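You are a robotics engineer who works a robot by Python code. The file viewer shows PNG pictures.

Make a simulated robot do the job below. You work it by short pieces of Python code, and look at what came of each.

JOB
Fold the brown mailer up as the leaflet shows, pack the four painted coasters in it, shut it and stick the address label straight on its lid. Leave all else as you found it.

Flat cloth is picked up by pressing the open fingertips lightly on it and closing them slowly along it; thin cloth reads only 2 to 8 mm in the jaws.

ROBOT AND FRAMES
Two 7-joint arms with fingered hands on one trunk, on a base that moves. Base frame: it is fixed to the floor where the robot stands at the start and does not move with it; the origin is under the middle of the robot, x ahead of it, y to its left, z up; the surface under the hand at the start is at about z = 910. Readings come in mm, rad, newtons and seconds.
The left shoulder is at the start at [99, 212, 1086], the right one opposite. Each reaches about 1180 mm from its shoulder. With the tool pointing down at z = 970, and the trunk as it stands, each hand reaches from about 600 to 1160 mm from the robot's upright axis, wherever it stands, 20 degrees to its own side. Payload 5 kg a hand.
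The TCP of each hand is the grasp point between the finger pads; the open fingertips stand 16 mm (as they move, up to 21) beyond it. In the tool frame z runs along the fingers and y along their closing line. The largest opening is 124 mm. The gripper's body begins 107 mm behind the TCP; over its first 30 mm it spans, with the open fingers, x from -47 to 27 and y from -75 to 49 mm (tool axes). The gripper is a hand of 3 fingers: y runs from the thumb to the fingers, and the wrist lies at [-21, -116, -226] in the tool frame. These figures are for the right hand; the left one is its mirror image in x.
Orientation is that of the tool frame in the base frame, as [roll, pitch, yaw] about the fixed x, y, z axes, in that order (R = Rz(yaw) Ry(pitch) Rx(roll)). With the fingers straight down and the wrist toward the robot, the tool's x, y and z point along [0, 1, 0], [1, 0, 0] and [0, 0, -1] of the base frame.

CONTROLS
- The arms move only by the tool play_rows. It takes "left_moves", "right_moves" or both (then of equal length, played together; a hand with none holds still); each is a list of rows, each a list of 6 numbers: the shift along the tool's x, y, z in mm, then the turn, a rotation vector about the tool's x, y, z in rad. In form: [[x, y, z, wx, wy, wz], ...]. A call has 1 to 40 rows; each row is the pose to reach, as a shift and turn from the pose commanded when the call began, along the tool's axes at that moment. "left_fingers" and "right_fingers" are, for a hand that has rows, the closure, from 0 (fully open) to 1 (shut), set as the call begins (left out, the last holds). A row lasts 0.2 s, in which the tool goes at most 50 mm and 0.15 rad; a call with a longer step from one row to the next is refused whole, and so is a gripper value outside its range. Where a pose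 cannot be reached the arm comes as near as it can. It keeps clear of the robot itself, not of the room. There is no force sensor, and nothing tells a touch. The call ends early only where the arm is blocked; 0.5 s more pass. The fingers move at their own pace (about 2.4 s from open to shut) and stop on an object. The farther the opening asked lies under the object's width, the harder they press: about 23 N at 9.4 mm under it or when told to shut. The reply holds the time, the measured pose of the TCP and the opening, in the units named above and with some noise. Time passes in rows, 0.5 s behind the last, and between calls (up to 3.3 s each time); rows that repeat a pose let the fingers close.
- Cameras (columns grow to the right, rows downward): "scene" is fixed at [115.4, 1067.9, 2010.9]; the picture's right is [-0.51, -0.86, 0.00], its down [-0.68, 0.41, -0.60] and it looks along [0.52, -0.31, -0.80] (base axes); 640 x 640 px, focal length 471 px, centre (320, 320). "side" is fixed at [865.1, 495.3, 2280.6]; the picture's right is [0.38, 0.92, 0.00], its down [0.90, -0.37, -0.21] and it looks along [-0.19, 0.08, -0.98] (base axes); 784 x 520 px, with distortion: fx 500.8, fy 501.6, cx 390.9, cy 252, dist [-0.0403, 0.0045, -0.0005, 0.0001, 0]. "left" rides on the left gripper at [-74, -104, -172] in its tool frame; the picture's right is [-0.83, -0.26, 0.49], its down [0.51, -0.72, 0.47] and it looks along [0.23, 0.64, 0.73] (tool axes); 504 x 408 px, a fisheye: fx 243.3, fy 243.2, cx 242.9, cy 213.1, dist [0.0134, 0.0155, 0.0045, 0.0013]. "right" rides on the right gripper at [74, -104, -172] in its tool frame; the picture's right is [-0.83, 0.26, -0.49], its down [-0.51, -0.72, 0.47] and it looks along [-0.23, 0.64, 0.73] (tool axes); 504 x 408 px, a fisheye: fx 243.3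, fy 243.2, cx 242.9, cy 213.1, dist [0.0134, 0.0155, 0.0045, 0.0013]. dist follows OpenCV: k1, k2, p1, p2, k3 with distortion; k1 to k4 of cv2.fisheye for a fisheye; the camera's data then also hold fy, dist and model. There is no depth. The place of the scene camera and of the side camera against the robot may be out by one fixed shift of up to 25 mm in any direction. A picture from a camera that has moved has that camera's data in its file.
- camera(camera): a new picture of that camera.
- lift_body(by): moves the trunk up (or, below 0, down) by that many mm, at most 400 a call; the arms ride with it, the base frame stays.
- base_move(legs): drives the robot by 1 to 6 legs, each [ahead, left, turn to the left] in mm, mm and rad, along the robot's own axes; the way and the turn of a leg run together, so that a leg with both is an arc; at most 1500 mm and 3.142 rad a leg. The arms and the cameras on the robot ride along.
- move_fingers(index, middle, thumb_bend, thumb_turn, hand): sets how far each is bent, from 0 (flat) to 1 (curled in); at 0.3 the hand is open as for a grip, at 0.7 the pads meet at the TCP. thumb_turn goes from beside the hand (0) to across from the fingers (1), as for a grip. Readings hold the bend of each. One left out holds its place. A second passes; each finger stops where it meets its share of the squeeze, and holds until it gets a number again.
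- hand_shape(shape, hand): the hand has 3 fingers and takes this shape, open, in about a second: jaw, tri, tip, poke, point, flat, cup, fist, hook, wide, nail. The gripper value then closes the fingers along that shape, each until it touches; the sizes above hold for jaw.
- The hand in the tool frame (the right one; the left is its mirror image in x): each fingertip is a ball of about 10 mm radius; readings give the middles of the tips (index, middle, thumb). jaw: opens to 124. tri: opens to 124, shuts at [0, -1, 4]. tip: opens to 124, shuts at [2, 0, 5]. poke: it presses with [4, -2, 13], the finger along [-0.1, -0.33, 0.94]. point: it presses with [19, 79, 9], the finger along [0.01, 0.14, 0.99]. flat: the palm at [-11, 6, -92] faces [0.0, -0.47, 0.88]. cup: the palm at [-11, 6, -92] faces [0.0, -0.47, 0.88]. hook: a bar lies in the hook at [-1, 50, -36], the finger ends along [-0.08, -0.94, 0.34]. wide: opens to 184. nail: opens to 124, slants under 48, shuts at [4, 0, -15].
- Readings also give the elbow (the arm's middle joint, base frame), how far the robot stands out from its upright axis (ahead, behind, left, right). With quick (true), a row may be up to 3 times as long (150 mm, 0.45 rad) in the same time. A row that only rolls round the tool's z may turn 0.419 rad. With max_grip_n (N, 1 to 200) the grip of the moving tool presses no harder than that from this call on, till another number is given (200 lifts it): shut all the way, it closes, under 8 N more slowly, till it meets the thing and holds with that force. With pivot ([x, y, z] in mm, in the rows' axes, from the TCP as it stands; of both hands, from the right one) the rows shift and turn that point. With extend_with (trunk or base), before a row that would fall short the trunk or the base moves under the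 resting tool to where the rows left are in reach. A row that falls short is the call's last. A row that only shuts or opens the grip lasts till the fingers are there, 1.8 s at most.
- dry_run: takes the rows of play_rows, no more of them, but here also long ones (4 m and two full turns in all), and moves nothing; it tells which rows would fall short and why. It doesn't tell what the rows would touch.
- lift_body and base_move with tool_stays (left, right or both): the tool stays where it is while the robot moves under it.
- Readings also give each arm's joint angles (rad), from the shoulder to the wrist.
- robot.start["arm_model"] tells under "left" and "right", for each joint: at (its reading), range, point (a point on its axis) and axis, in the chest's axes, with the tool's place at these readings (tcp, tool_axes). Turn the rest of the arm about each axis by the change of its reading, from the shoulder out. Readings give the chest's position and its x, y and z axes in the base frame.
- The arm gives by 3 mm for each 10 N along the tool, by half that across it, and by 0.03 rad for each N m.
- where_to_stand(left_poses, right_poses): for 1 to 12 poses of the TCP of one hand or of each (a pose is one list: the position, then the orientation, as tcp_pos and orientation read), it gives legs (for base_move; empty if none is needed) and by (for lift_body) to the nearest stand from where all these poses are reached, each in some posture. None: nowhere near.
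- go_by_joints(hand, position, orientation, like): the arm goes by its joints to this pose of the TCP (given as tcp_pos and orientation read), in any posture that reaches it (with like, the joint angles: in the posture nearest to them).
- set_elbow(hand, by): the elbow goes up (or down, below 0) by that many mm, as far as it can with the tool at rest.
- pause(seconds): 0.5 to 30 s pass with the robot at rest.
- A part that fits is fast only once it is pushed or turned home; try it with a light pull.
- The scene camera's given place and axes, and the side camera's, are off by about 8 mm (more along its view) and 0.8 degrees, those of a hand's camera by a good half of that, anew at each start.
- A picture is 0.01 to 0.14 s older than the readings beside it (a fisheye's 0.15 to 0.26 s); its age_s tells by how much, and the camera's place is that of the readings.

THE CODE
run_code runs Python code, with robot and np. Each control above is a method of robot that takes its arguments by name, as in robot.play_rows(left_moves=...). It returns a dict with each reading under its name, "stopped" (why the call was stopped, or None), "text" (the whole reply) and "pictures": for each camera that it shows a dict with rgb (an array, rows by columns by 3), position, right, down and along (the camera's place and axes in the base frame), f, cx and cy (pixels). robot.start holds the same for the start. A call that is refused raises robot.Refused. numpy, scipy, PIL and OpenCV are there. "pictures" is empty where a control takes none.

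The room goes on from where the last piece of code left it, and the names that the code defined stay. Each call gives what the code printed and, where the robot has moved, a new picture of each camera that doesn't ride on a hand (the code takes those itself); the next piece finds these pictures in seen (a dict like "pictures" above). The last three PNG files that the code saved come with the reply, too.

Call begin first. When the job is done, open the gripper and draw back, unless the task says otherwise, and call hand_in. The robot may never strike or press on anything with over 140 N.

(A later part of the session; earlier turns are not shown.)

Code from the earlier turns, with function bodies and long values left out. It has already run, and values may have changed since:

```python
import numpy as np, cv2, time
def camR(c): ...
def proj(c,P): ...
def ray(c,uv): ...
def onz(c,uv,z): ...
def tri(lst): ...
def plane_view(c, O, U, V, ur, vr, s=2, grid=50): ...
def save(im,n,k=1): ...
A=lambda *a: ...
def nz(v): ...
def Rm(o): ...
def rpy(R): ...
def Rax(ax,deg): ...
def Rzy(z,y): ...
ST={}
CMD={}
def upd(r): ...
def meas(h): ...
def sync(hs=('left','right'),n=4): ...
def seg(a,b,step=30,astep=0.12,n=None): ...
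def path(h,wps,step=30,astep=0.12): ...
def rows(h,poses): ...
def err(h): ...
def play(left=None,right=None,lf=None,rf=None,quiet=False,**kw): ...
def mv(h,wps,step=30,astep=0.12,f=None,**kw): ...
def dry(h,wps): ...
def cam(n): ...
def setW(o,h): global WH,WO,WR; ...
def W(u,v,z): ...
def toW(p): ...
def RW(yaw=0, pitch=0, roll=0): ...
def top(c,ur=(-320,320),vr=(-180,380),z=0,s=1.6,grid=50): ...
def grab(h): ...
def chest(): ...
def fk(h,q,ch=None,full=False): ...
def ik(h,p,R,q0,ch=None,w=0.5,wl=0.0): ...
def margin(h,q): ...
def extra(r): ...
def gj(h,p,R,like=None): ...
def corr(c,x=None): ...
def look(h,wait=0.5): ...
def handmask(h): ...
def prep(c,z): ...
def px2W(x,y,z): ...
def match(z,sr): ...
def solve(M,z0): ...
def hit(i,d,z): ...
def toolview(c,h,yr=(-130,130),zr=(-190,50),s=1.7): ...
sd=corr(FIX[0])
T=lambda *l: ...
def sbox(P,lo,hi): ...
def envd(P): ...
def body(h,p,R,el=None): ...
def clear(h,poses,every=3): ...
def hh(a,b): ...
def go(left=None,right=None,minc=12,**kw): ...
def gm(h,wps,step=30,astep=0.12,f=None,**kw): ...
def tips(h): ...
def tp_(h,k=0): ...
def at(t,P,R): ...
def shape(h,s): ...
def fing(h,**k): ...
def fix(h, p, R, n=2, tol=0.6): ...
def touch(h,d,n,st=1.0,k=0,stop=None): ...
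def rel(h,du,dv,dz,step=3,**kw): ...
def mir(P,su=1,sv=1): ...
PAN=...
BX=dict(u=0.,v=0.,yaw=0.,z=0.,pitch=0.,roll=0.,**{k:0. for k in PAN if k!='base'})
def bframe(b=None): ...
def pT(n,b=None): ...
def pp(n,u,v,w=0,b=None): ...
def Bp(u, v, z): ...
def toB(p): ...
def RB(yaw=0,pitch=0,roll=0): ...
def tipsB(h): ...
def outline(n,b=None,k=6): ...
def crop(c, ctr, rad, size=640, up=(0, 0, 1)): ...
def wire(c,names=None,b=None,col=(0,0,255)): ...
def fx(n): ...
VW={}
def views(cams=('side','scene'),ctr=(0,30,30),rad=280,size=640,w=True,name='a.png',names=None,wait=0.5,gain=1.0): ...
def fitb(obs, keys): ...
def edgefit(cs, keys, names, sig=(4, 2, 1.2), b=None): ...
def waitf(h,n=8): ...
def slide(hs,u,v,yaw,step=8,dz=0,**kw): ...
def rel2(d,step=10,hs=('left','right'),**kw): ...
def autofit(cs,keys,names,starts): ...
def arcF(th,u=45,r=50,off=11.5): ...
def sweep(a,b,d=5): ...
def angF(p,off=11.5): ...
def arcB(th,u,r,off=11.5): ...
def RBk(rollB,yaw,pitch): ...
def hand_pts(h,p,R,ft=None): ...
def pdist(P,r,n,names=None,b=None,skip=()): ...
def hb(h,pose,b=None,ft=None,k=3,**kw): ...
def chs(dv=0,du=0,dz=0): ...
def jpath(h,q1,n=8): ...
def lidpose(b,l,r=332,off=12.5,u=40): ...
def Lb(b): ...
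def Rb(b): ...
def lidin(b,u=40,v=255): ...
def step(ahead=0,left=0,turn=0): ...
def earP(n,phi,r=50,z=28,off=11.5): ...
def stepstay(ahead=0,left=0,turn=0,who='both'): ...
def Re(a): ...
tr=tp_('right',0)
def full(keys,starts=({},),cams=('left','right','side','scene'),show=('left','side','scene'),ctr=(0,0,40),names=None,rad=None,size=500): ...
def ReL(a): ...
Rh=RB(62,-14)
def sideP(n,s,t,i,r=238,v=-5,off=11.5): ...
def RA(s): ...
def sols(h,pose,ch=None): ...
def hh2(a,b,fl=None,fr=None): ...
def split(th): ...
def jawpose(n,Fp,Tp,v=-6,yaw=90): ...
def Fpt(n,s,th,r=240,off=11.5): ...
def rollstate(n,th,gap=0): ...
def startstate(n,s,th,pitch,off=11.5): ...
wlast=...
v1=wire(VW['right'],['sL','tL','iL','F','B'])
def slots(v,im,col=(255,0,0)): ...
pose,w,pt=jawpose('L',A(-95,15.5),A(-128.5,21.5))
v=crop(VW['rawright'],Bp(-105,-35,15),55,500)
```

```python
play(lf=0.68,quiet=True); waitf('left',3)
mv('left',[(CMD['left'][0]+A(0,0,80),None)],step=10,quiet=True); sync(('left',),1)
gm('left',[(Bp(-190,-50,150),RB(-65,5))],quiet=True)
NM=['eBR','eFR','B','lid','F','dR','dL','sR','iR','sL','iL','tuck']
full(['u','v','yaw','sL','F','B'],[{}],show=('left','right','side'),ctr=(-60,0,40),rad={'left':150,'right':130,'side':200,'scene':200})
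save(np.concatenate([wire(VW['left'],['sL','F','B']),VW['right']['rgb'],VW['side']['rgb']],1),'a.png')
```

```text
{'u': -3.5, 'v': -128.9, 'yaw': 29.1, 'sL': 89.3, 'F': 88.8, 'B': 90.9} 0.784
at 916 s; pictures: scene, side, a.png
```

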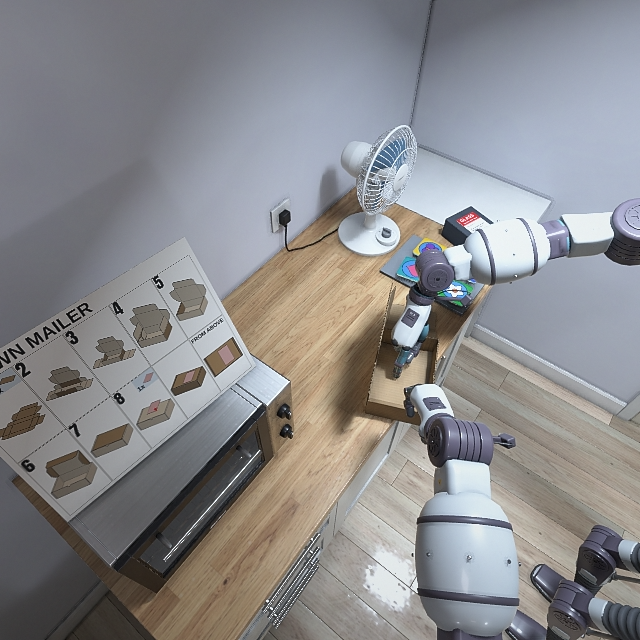

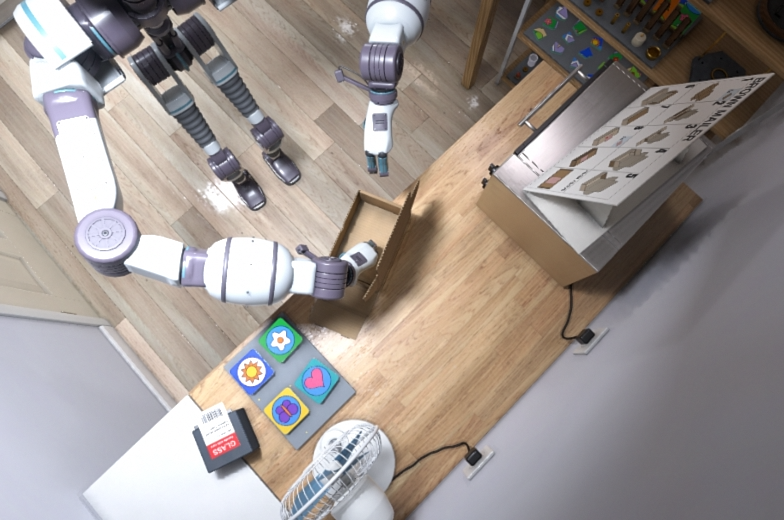

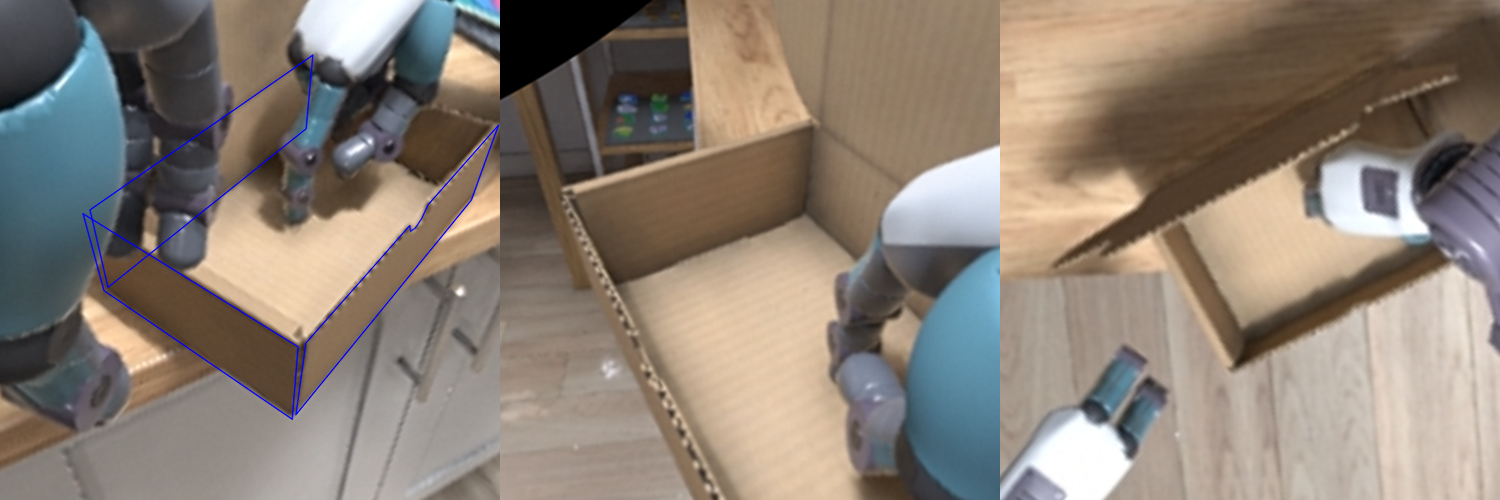

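```python
mv('right',[(CMD['right'][0]+A(0,0,28),None)],step=4,quiet=True); sync(('right',),1)
P=path('right',[at(tr,Bp(15,0,130),Rh),at(tr,W(330,-200,200),RW(40,10))],step=25); print(min(hb('right',x,k=1) for x in P)); go(right=P,quiet=True)
R0=RB(0,0)
P=path('left',[(Bp(-100,-90,150),RB(-30,0)),(Bp(-35,-75,130),R0),(Bp(-35,-75,45),R0)],step=15); print(min(hb('left',x,k=1) for x in P),clear('left',P)); print(dry('left',P[::3]+[P[-1]]))
```

```text
[(22, 'lid', 'knuckle')]
[(18, 'F', 'idx_tip')] ((122, 'counter', 'knuckle', 17), 0.0, 0.23)
every row is in reach
left fingertips at the last pose, as now bent (base frame): [[490.0, 531.0, 950.0], [473.0, 550.0, 951.0], [442.0, 495.0, 952.0]]
at 923 s; pictures: scene, side
```

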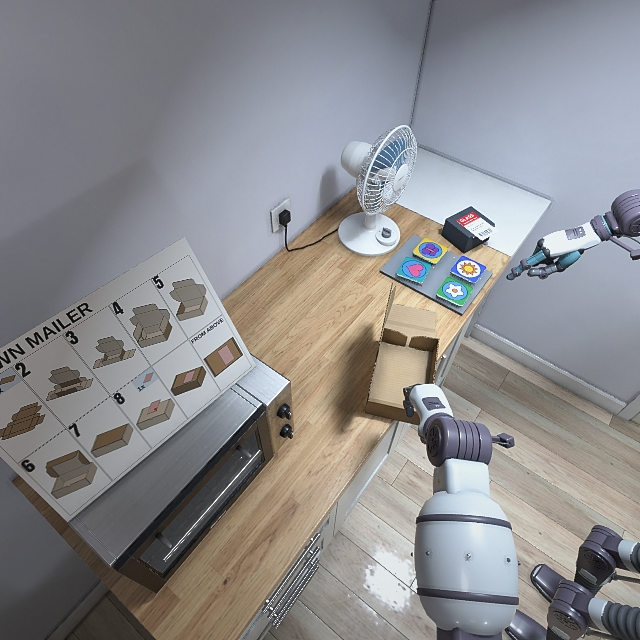

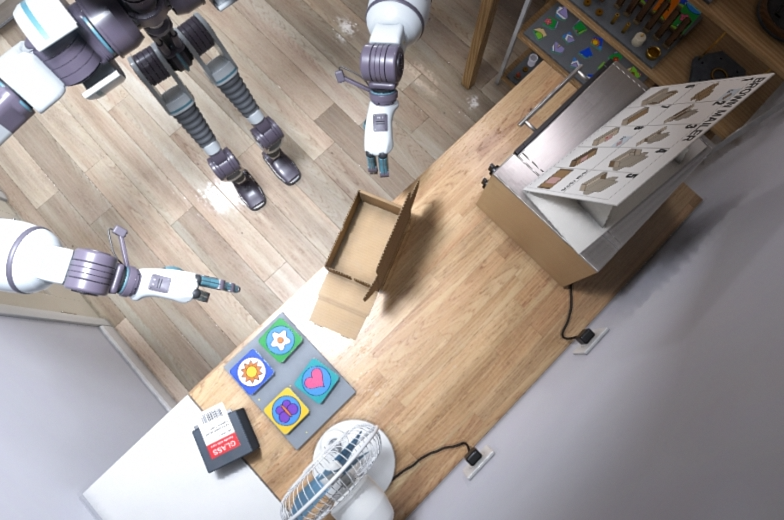

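```python
go(left=P); fix('left',*P[-1])
play(lf=1.0,quiet=True); upd(robot.pause(seconds=0.6)); print(ST['left_gripper_width'],tipsB('left'))
slide(('left',),-15,-128,0,step=5)
full(['u','v','yaw'],[dict(yaw=y,u=-15-y*1.3) for y in (0,4,8,12)],cams=('side','scene','right'),show=('side',))
```

```text
left t 927.7 err [ 2.1 -1.5 -0.3] [-0.   0.3  0.3] w 38.4 q [ 1.68  0.66 -1.47  2.04  0.71 -1.78  1.8 ] elb [ 133.  824. 1173.]
0.0 [[-27.  -70.3  40.4]
 [-52.6 -68.4  41.8]
 [-36.4 -87.   42.4]]
left t 934.6 err [ 0.3 -1.  -0.6] [0.7 0.2 0.1] w 0.0 q [ 1.71  0.89 -1.49  2.1   0.74 -1.35  1.29] elb [  49.  887. 1199.]
{'u': -10.3, 'v': -132.3, 'yaw': -1.9} 0.804
at 935 s; pictures: scene, side, a.png
```

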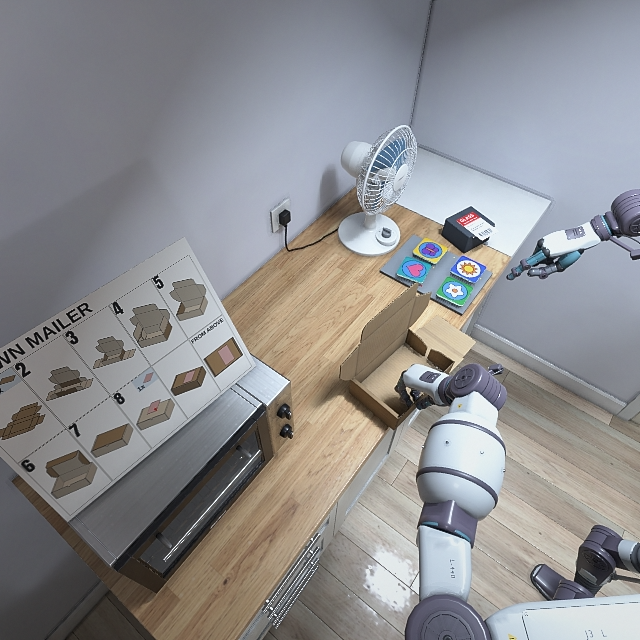

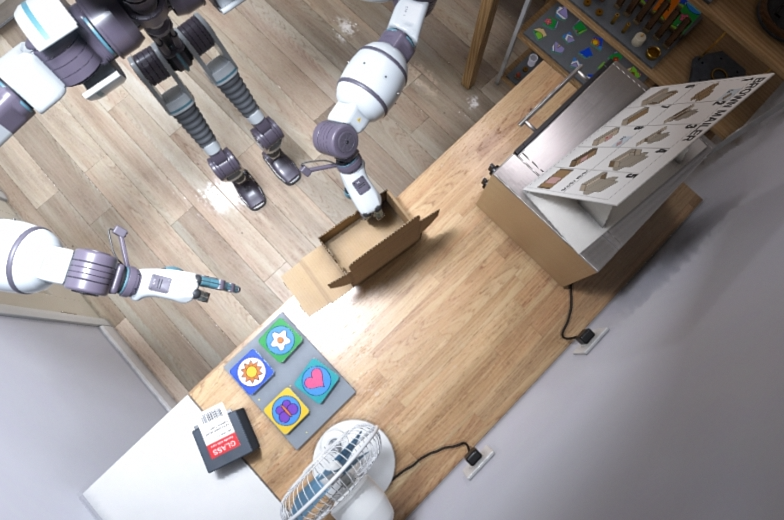

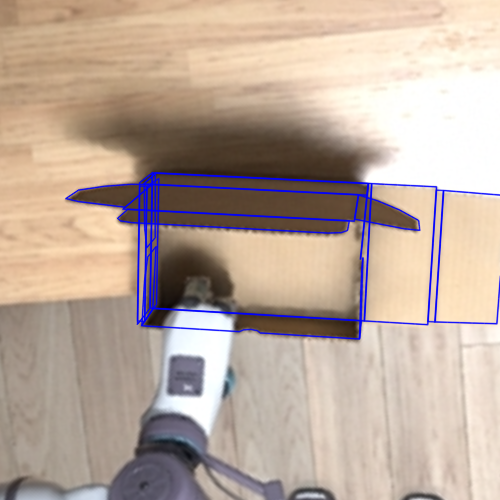

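```python
slide(('left',),-8,-130,-17,step=5)
play(lf=0.68,quiet=True); waitf('left')
mv('left',[(CMD['left'][0]+A(0,0,90),None)],step=12,quiet=True); sync(('left',),1)
gm('left',[(Bp(-60,-110,160),RB(-30,0))],quiet=True)
shape('left','point'); waitf('left'); tl=tp_('left',0)
gm('right',[at(tr,Bp(220,-20,150),RB(60,15))],quiet=True)
full(['u','v','yaw','F','B','eFR','eBR','dR','lid'],[{},dict(yaw=-19)],show=('left','right','side'),ctr=(40,0,60))
Rh=RB(-58,-14); print(hb('left',at(tl,Bp(-12,10,10),Rh),names=[k for k in PAN if k!='base']),clear('left',[at(tl,Bp(-12,10,10),Rh)]))
```

```text
left t 936.7 err [-0.2 -1.   0.3] [0.6 0.2 0.2] w 0.0 q [ 1.72  0.95 -1.5   2.04  0.86 -1.12  0.96] elb [  22.  898. 1209.]
{'u': -12.5, 'v': -129.7, 'yaw': -15.4, 'F': 89.9, 'B': 90.7, 'eFR': 91.4, 'eBR': 91.5, 'dR': 10.7, 'lid': -0.5} 1.059
[(19, 'iL', 'thb4'), (19, 'tL', 'thb4'), (23, 'eFL', 'thb4')] ((92, 'counter', 'knuckle', 0), 0.0, 0.82)
at 948 s; pictures: scene, side, a.png
```

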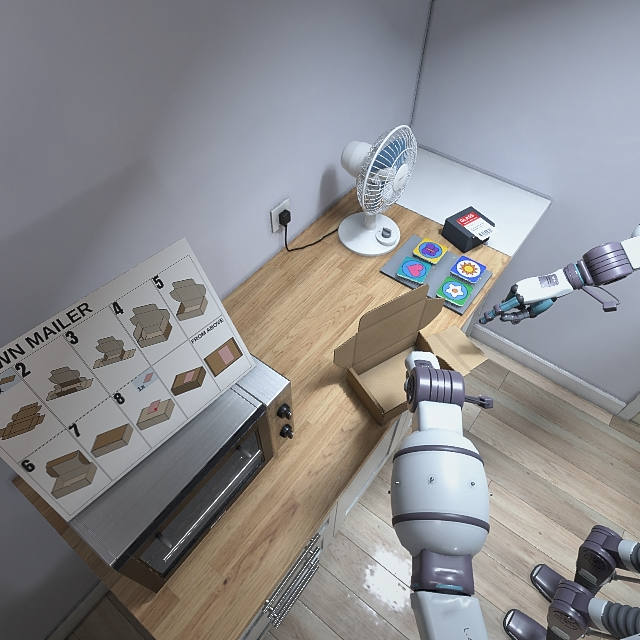

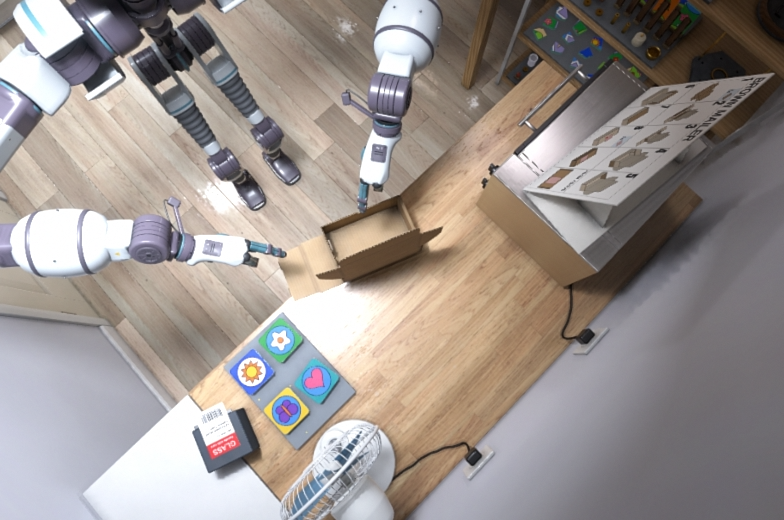

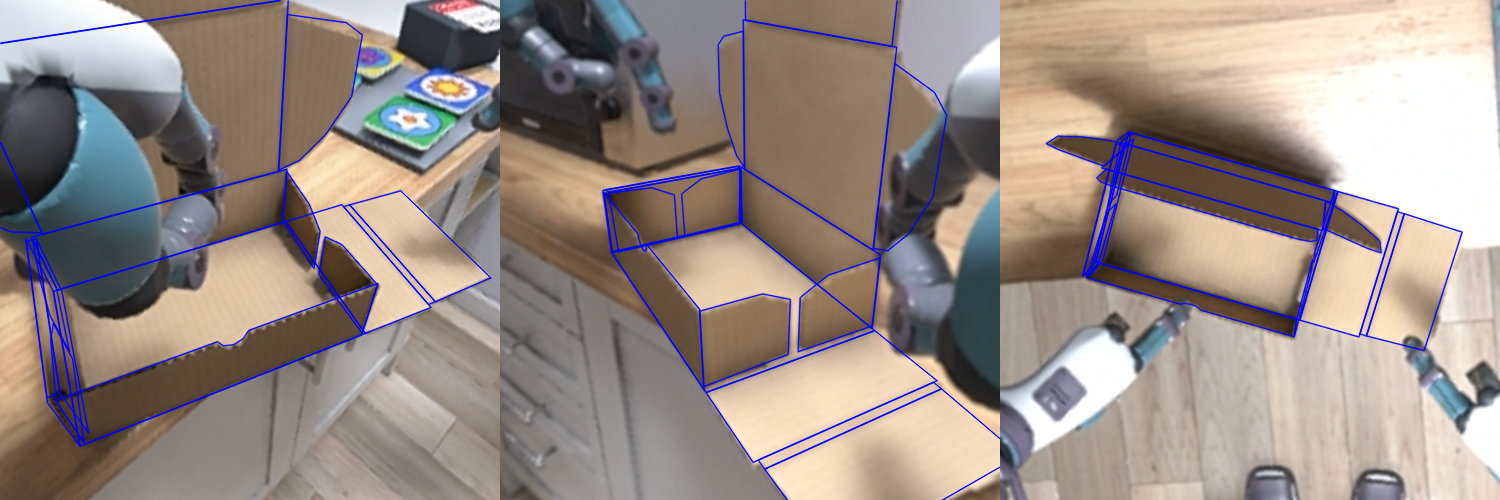

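```python
PL=at(tl,Bp(-12,10,26),Rh)
P=path('left',[at(tl,Bp(-12,10,120),Rh),PL],step=15); print(min(hb('left',x,k=1) for x in P)); go(left=P,quiet=True); fix('left',*PL)
mv('left',[at(tl,Bp(-12,10,3),Rh)],step=3); print(tipsB('left')[0])
R0=RB(35,25)
P=path('right',[at(tr,Bp(152,35,160),R0)],step=15); print(min(hb('right',x,k=1) for x in P),hh2(meas('left'),P[-1])); go(right=P,quiet=True); fix('right',*P[-1])
gm('right',[at(tr,Bp(152,76,160),R0)],step=3,quiet=True); upd(robot.pause(seconds=1)); gm('right',[at(tr,Bp(152,40,160),R0)],step=3,quiet=True)
gm('right',[at(tr,Bp(230,-20,150),RB(60,15))],quiet=True)
full(['u','v','yaw','B','dR','lid'],[{},dict(dR=0),dict(dR=2,lid=-5)],show=('right','side'),ctr=(80,40,90),rad={'left':200,'right':150,'side':170,'scene':260})
print(toB(pp('dR',164.5,210)),toB(pp('dR',146,176)),toB(pp('lid',100,210)))
```

```text
[(13, 'base', 'idx_tip')]
left t 954.8 err [0.9 1.2 5.7] [-1.8 -0.7  0.5] w 0.0 q [ 1.76  0.78 -1.47  1.5   1.68 -1.16 -0.61] elb [  94.  863. 1212.]
[-12.8  10.6  10. ]
[(17, 'dR', 'idx_tip')] (167, 'knuckle', 'idx_tip')
{'u': -12.2, 'v': -129.9, 'yaw': -15.2, 'B': 84.2, 'dR': 9.4, 'lid': -1.1} 0.864
[163.70053563  79.63308357 137.33879065] [145.44703714  78.58794872 103.22182294] [100.          89.3261324  136.18060872]
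at 968 s; pictures: scene, side, a.png
```

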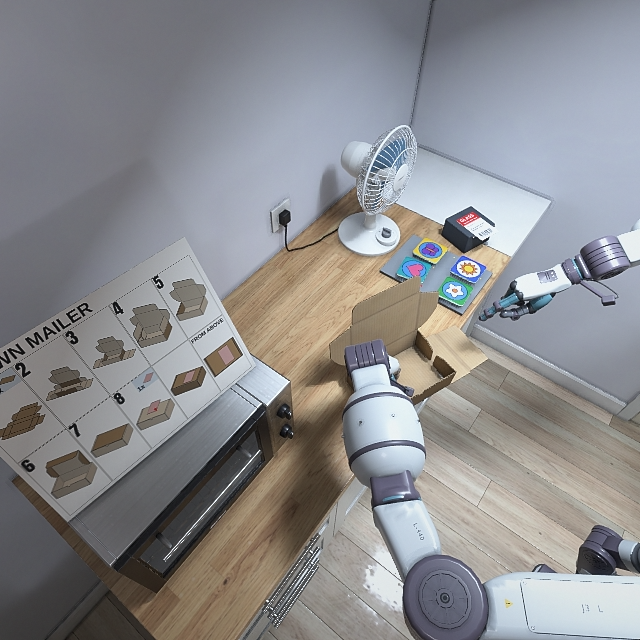

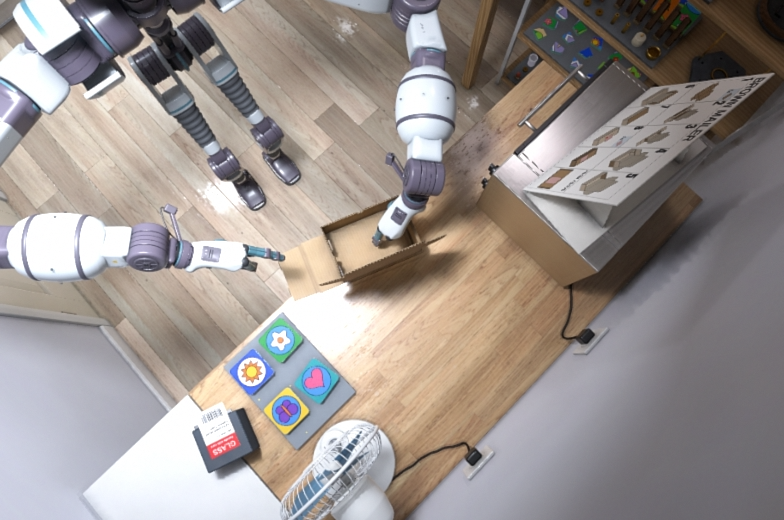

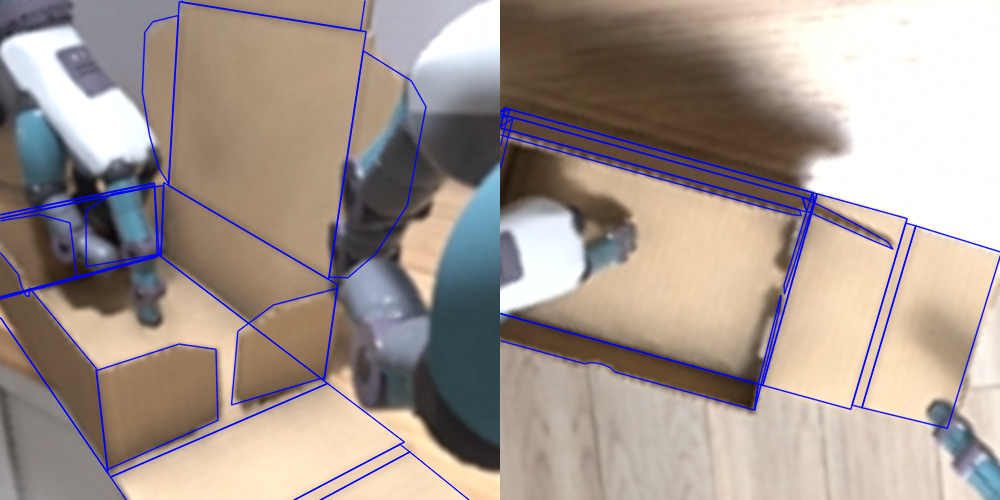

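```python
gm('right',[(Bp(320,-30,150),RB(75,20))],quiet=True)
shape('right','jaw'); waitf('right'); fing('right',thumb_bend=0.5); fing('right',index=1.0,middle=1.0); waitf('right'); fing('right',thumb_bend=0.68); waitf('right'); sync(('right',),1); print(ST['right_fingertips'],ST['right_bend'])
tr=tp_('right',2)
def RA(s): return RB(78,55-s*0.15)
PB=[at(tr,sideP('R',s,min(s*0.4,6),min(s*0.4,6),v=-10),RA(s)) for s in sweep(0,90,3)]
print(ST['right_joint angles'])
for pose in (at(tr,Bp(310,-12,50),RA(0)),at(tr,Bp(238,-10,-17),RA(0)),PB[15],PB[-1]): print('pose',clear('right',[pose])[0]); sols('right',pose)
```

```text
[[7.1, -16.6, -23.7], [-13.7, -9.1, -68.5], [10.2, -29.1, 7.3]] [0.82, 1.0, 0.36, 1.0]
[2.222, 1.234, -1.972, 2.046, 2.065, -0.452, -0.593]
pose (125, 'board', 'thumb', 0)
    [ 1.27  1.18 -1.25  1.81  0.2   0.55  0.97] [ 733. -666.  241.] 0.7
    [ 0.59  0.58 -0.04  1.82  1.98 -0.95 -1.15] [ 566. -725.  -16.] 0.7
    [ 0.89  1.08 -0.75  1.81 -0.27  0.56  1.36] [ 714. -695.  166.] 0.7
pose (70, 'counter', 'thumb', 0)
    [ 0.61  0.5  -0.18  1.73  1.94 -0.88 -1.27] [ 525. -711.  -36.] 0.79
    [ 1.13  1.   -1.15  1.73  0.08  0.49  0.97] [ 688. -633.  166.] 0.79
    [ 0.9   0.91 -0.81  1.73 -0.36  0.51  1.32] [ 665. -662.  106.] 0.79
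pose (130, 'board', 'thumb', 0)
    [ 0.86  0.72 -0.44  1.88  1.81 -0.67 -0.87] [ 606. -643.   51.] 0.63
    [ 1.48  1.04 -1.36  1.88 -0.13  0.28  1.37] [ 699. -592.  248.] 0.64
pose (171, 'counter', 'thumb', 0)
    [ 1.11  0.66 -0.67  1.87  1.49 -0.67 -0.48] [ 578. -559.   90.] 0.64
    [ 1.88  0.88 -1.73  1.87 -0.12  0.09  1.55] [ 652. -505.  334.] 0.64
at 984 s; pictures: scene, side
```

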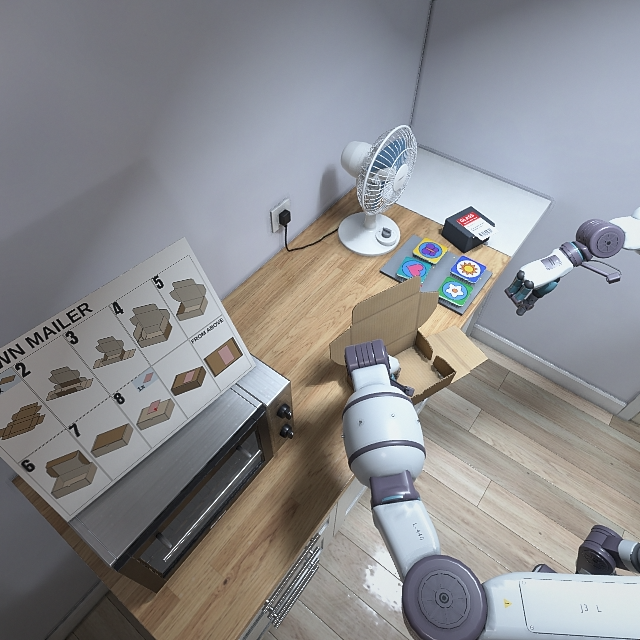

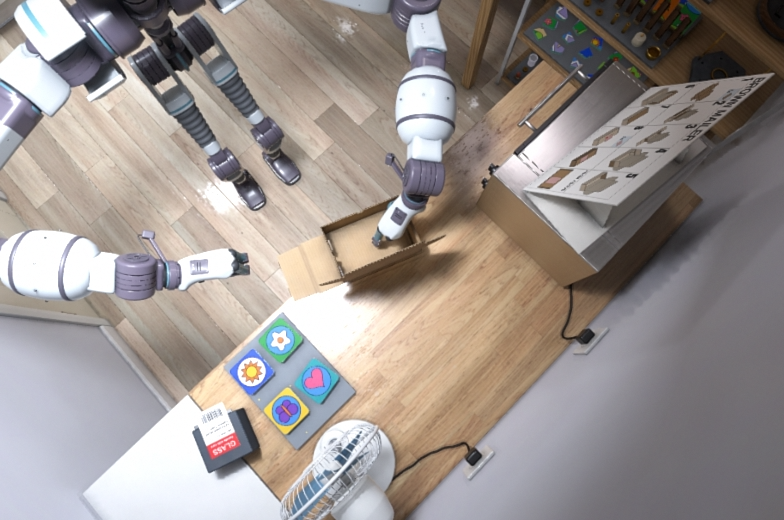

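```python
print('right wall',toW(onz(sd,(113,328),0)).round(),toW(onz(sd,(165,400),0)).round())
fing('right',thumb_bend=0.3); waitf('right'); fing('right',index=1.0,middle=1.0); waitf('right'); fing('right',thumb_bend=0.68); waitf('right'); sync(('right',),1); print(ST['right_fingertips'],ST['right_bend'])
tr=tp_('right',2)
pose=at(tr,Bp(310,-12,50),RA(0))
q1,e=ik('right',*pose,A(0.59,0.58,-0.04,1.82,1.98,-0.95,-1.15),w=0.3,wl=3); print(q1.round(2),e,jpath('right',q1))
```

```text
right wall [1070. -744. -910.] [1056. -329. -910.]
[[8.3, -6.5, -70.6], [-13.7, -9.1, -68.5], [5.1, -36.1, 8.2]] [1.0, 1.0, 0.33, 0.96]
[ 0.59  0.42  0.09  1.84  1.81 -1.11 -1.07] 0.0024651947535738582 ((79, 'counter', 'thb_tip', np.float64(1.0)), array([ 61, 213]))
at 996 s; pictures: scene, side
```

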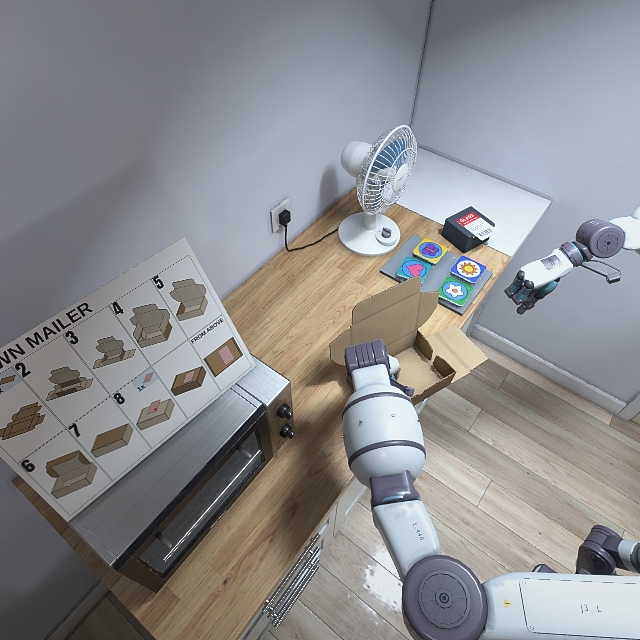

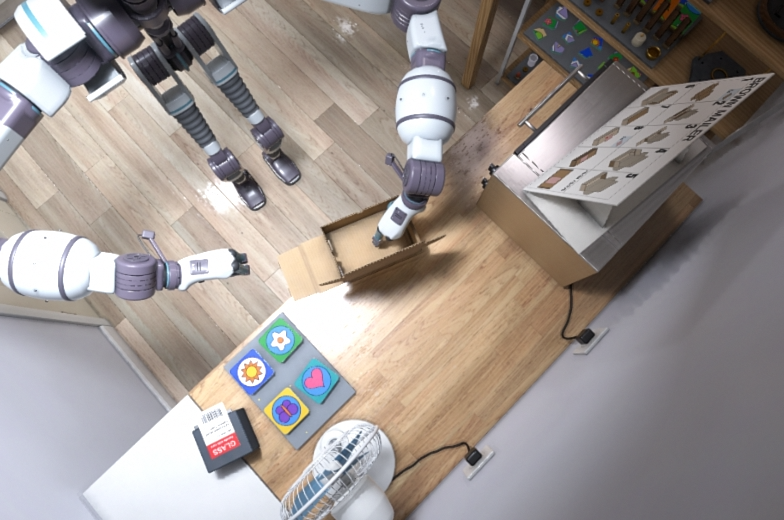

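```python
fing('right',thumb_bend=0.82); waitf('right'); print(ST['right_fingertips'],ST['right_bend']); tr=tp_('right',2)
def RA(s): return RB(78,58-s*0.18)
pose=at(tr,Bp(310,-12,50),RA(0))
q1,e=ik('right',*pose,q1,w=0.3,wl=3); gj('right',*pose,q1)
PA=path('right',[at(tr,Bp(295,-14,-17),RA(0)),at(tr,Bp(238,-12,-17),RA(0))],step=15)
PB=[at(tr,sideP('R',s,min(s*0.4,6),min(s*0.4,6),v=-12),RA(s)) for s in sweep(0,90,3)]
print(clear('right',PA+PB),min(hb('right',x,k=1) for x in PA)); print(dry('right',[PA[3],PA[-1],PB[8],PB[15],PB[22],PB[-1]]))
```

```text
[[7.8, -6.1, -70.3], [-13.7, -9.1, -68.5], [8.3, -5.9, 3.8]] [1.0, 1.0, 0.83, 0.95]
[] None [0.578, 0.768, -0.23, 1.773, 2.332, -0.791, -1.436]
((76, 'counter', 'palm', 9), 0.0, 0.62) [(5, 'iR', 'thb_tip')]
every row is in reach
right fingertips at the last pose, as now bent (base frame): [[518.0, 388.0, 1089.0], [540.0, 382.0, 1087.0], [528.0, 436.0, 1035.0]]
at 1006 s; pictures: scene, side
```

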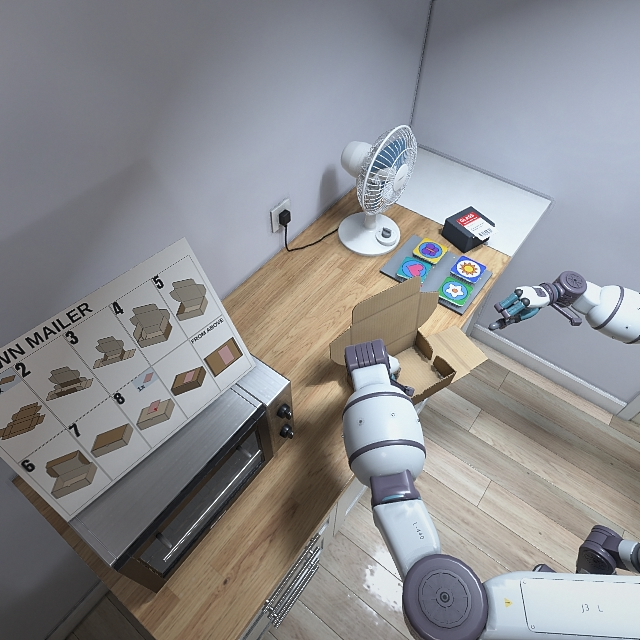

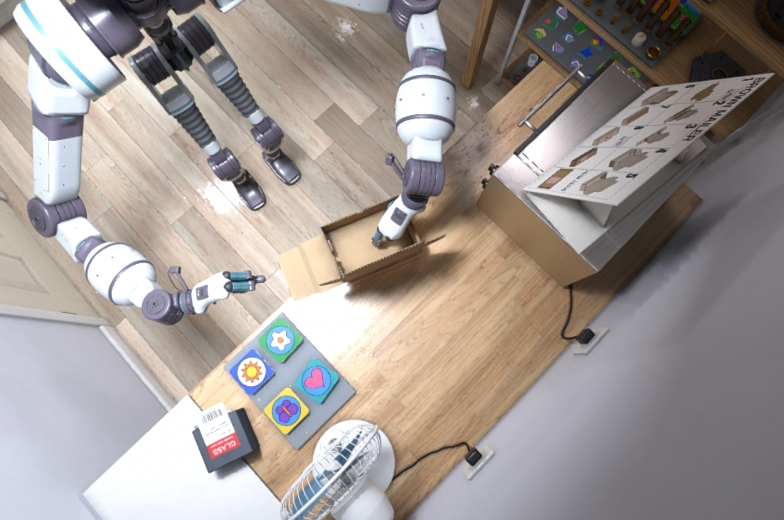

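```python
go(right=PA,quiet=True); fix('right',*PA[-1])
go(right=PB[:17]); tr=tp_('right',2); print(tr,tipsB('right')[2],toB(sideP('R',48,6,6,v=-12)))
PB=[at(tr,sideP('R',s,6,6,v=-10),RB(78+(s-45)*0.09,58-s*0.18)) for s in sweep(45,90,2.5)]+[at(tr,sideP('R',90,a*1.5,a*0.5,v=-10),RB(82,41.8-(a-6)*0.5)) for a in sweep(6,24,2)]
print(hh2(meas('left'),PB[-1]))
go(right=PB); print(tipsB('right')[2],toB(sideP('R',90,36,12,v=-10)),tp_('right',2),tipsB('left')[0])
BX.update(sR=90,tR=36,iR=12)
full(['u','v','yaw','sR','B'],[{}],show=('left','right','scene'),ctr=(110,0,70),rad={'left':120,'right':120,'side':200,'scene':150})
```

```text
right t 1012.9 err [-0.8  0.2  0.3] [-0.1 -0.2  0. ] w 60.9 q [ 0.88  0.82 -0.57  1.88  2.   -0.55 -1.02] elb [ 222. -215.  990.]
[  9.5 -13.9   5. ] [203.1 -14.8  85.7] [199.28399746 -12.          92.25008445]
(87, 'idx3', 'thb_tip')
right t 1019.2 err [0.3 0.4 1.8] [-0.1 -0.3  0.1] w 58.3 q [ 1.33  0.69 -0.95  1.8   1.55 -0.67 -0.44] elb [ 338. -127. 1066.]
[ 78.4  -9.1 123.1] [ 85.2303782  -10.         114.72836615] [ 9.8 -4.9  3. ] [-9.5 12.4 11.6]
{'u': -7.9, 'v': -130.7, 'yaw': -15.4, 'sR': 92.8, 'B': 85.0} 0.681
at 1020 s; pictures: scene, side, a.png
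```

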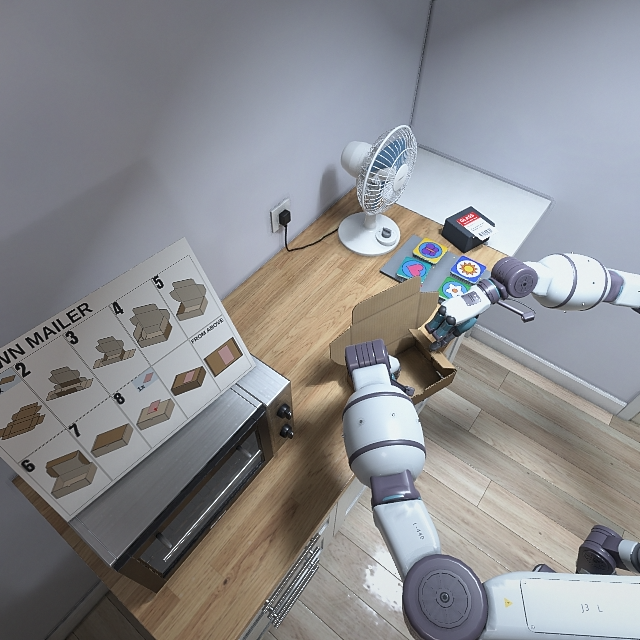

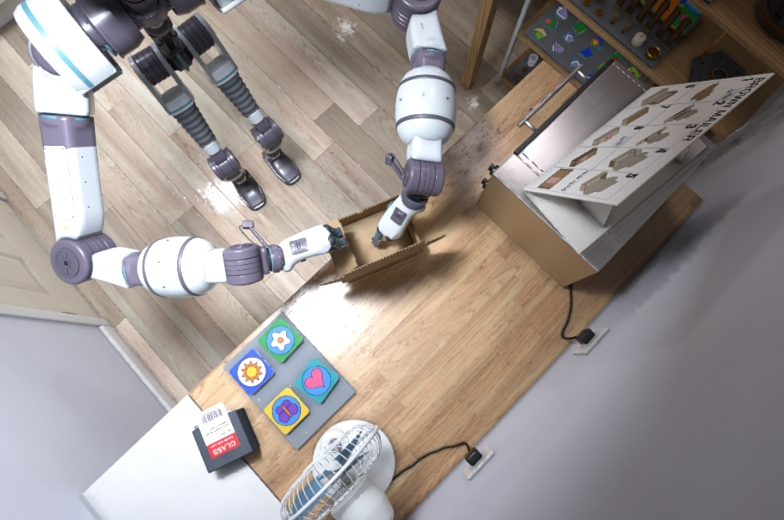

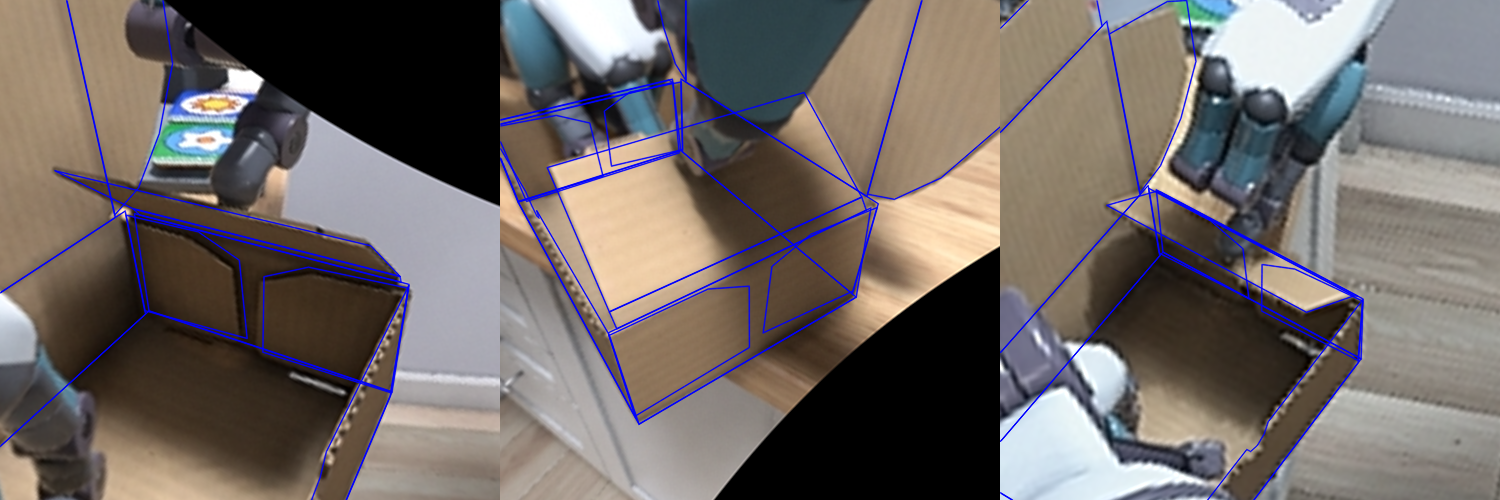

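```python
BX.update(u=-12.2,v=-129.9,yaw=-15.2,B=84.2)
autofit([VW[k] for k in ('left','right','side','scene')],['u','v','yaw','B'],['F','lid','tuck','dL','dR','sL','B'],[{}])
tr=tp_('right',2); BX['sR']=91
PB=[at(tr,sideP('R',91,*split(a),v=-10,r=np.interp(a,[50,75],[246,238])),RB(82,32.5-(a-48)*0.12)) for a in sweep(52,105,3)]
print(toB(sideP('R',91,*split(52),v=-10,r=246)),tipsB('right')[2],hh2(meas('left'),PB[-1]))
go(right=PB); print(tipsB('right')[2],toB(sideP('R',91,*split(105),v=-10)),tp_('right',2),tipsB('left')[0])
BX.update(sR=91,tR=92,iR=13)
full([],show=('left','right'),ctr=(100,0,50),rad={'left':110,'right':120,'side':200,'scene':150})
save(np.concatenate([wire(VW['left'],['sR','tR','iR','F','B']),wire(VW['right'],['sR','tR','iR','F','B'])],1),'a.png')
```

```text
{'u': -8.7, 'v': -131.2, 'yaw': -15.5, 'B': 84.5} 0.557
[ 73.41389918 -10.         116.27624741] [ 76.2  -9.5 122.1] (54, 'knuckle', 'mid4')
right t 1024.0 err [-0.4  1.2  0.3] [-0.1  0.1 -0.1] w 55.2 q [ 1.36  0.64 -1.04  1.75  1.44 -0.71 -0.36] elb [ 347. -103. 1063.]
[54.6 -9.9 72.1] [ 59.9637426  -10.          66.83457221] [10.4 -0.7  0.2] [-14.2  12.1  11.1]
at 1024 s; pictures: scene, side, a.png
```

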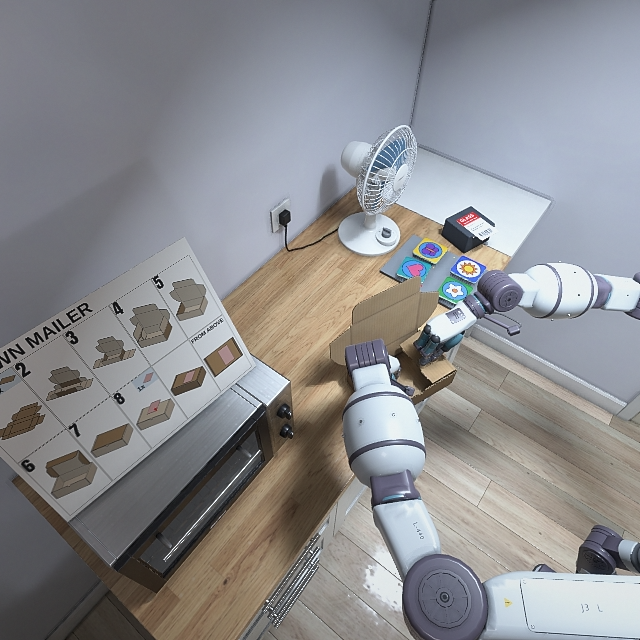

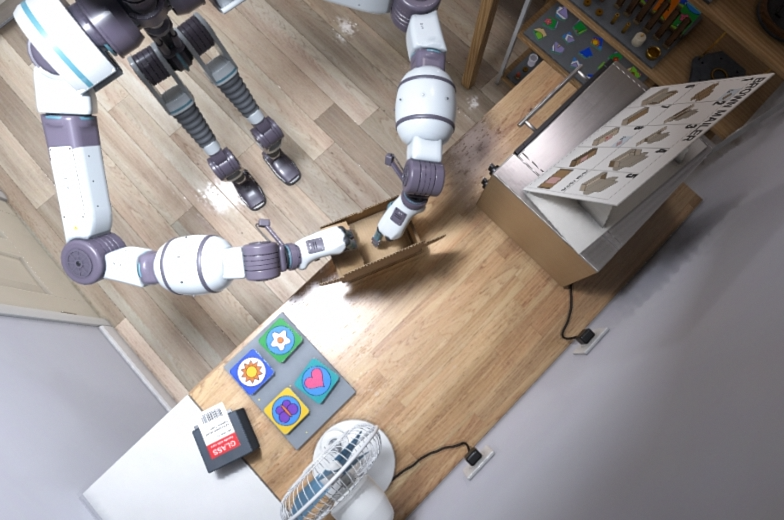

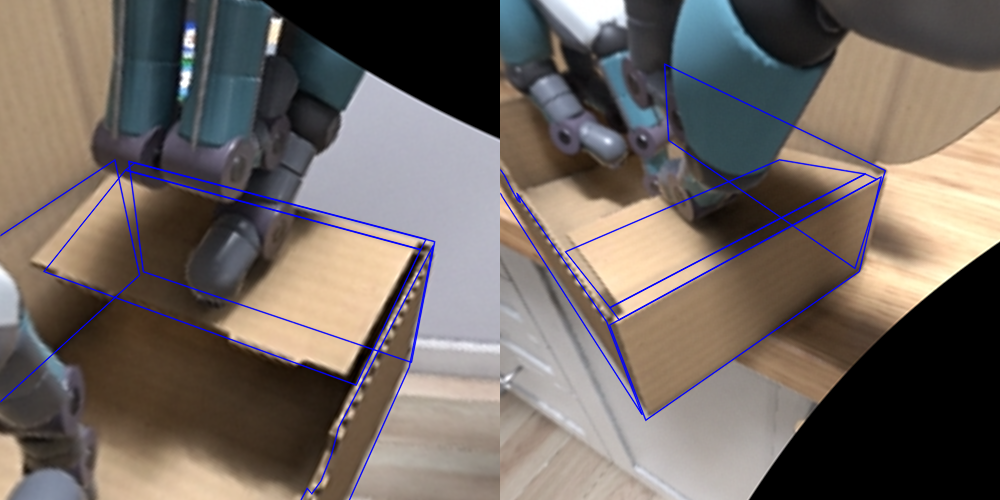

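```python
tr=tp_('right',2)
PB=[at(tr,sideP('R',91,*split(a),v=-10),RB(82,32.5-(a-48)*0.12)) for a in sweep(100,50,4)]
PB+=[at(tr,sideP('R',s,*split(40),v=-10),RB(82,33)) for s in sweep(88,45,4)]
go(right=PB,quiet=True)
gm('right',[at(tr,Bp(230,-15,170),RB(82,25))],step=15,quiet=True)
shape('right','jaw'); play(rf=0.55,quiet=True,max_grip_n=200); waitf('right'); sync(('right',),1); print(ST['right_fingertips'],ST['right_gripper_width'])
BX.update(sR=67,tR=55,iR=5)
full(['u','v','yaw','sR','tR','B'],[dict(sR=s,tR=t_) for s in (63,68) for t_ in (48,58)],show=('left','right','side'),ctr=(100,0,60),rad={'left':130,'right':140,'side':200,'scene':200})
```

```text
[[7.9, 37.9, 4.3], [-15.7, 37.7, 4.7], [-0.1, -39.3, 2.8]] 55.8
{'u': -10.6, 'v': -130.6, 'yaw': -14.8, 'sR': 67.5, 'tR': 57.7, 'B': 84.6} 0.742
at 1037 s; pictures: scene, side, a.png
```

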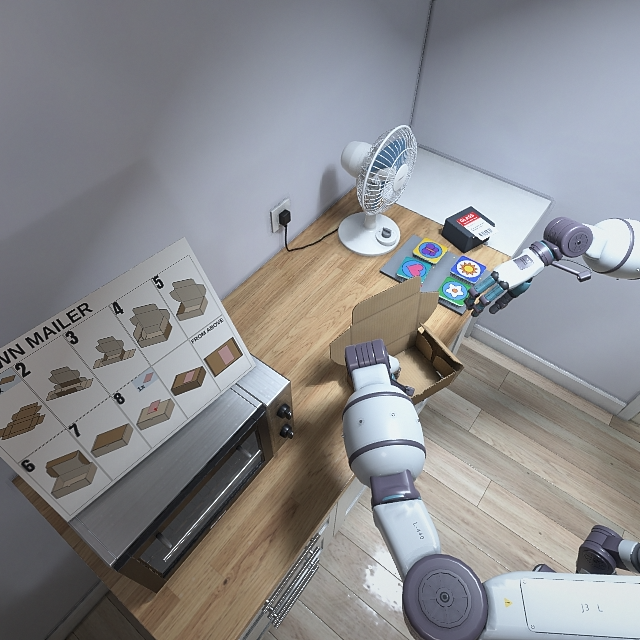

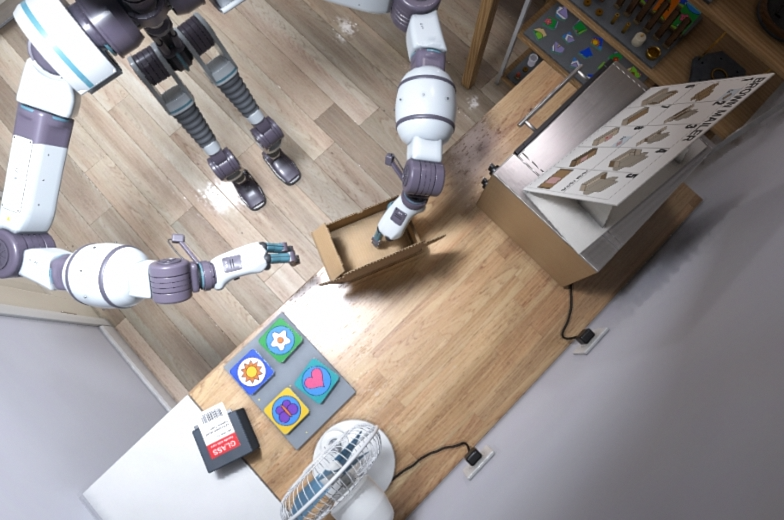

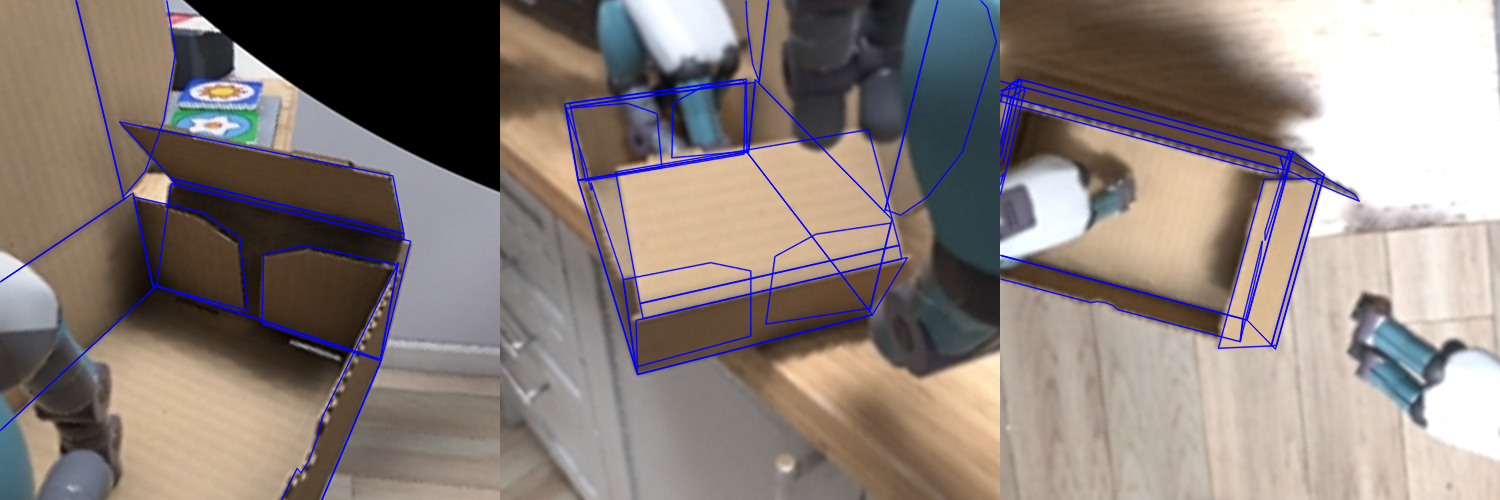

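```python
S=[startstate('R',67,63,38,40),startstate('R',67,63,38,16)]
P=path('right',[s[0] for s in S],step=12); print(min(hb('right',x,k=1) for x in P),clear('right',P)); go(right=P); fix('right',*P[-1])
S=[startstate('R',s,63+(s-67)*0.5,38-(s-67)*0.12) for s in sweep(67,90,2.3)]+[rollstate('R',th) for th in sweep(78,99,3)]
go(right=[s[0] for s in S]); print(tipsB('right')[:,[0,2]].ravel())
wlast=56
for th in (110,119,127,135,143,151,159):
    pose,w,pt=rollstate('R',th); print(th,round(w),round(pt),hh2(meas('left'),pose),end=' ')
    f=None
    if wlast-w>=3.2: f=1-w/124; wlast=w
    go(right=path('right',[pose],step=2.5,astep=0.03),rf=f,quiet=True); print(ST['right_gripper_width'],tipsB('right')[:,[0,2]].ravel())
BX.update(sR=90,tR=90,iR=69)
views(('left','right'),ctr=(100,0,35),rad=110,size=500,names=['sR','tR','iR','F','B'])
```

```text
[(5, 'iR', 'mid_tip')] ((128, 'board', 'cuff', 8), 0.0, 0.6)
right t 1039.6 err [1.3 1.9 2.1] [-0.4  0.  -0.4] w 55.8 q [ 1.16  0.77 -0.79  1.76  1.94 -0.77 -0.92] elb [ 292. -172. 1036.]
right t 1045.1 err [-1.  -1.1 -0.4] [ 0.   0.2 -0. ] w 56.5 q [ 1.36  0.68 -1.02  1.71  1.66 -0.84 -0.63] elb [ 345. -119. 1072.]
[ 59.4  71.9  59.4  71.4 131.3  43.8]
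110 52 17 (39, 'idx4', 'mid8') 52.1 [ 60.3  62.5  59.6  62.  130.   41.3]
119 49 11 (36, 'idx4', 'mid7') 48.6 [ 62.4  54.1  61.7  53.6 129.2  43.2]
127 45 6 (33, 'idx4', 'mid6') 45.1 [ 62.5  48.5  62.5  48.2 129.6  42.3]
135 41 1 (30, 'idx4', 'mid6') 40.5 [ 69.9  42.1  67.   42.1 127.5  43.7]
143 36 -4 (28, 'idx4', 'mid5') 34.8 [ 75.8  39.5  74.5  40.1 127.4  43.5]
151 32 -8 (28, 'idx5', 'mid5') 30.0 [ 79.   33.9  77.8  35.2 125.1  43.5]
159 27 -12 (28, 'idx4', 'mid4') 26.1 [ 84.7  33.1  84.3  31.6 127.6  43.7]
at 1054 s; pictures: scene, side, a.png
```

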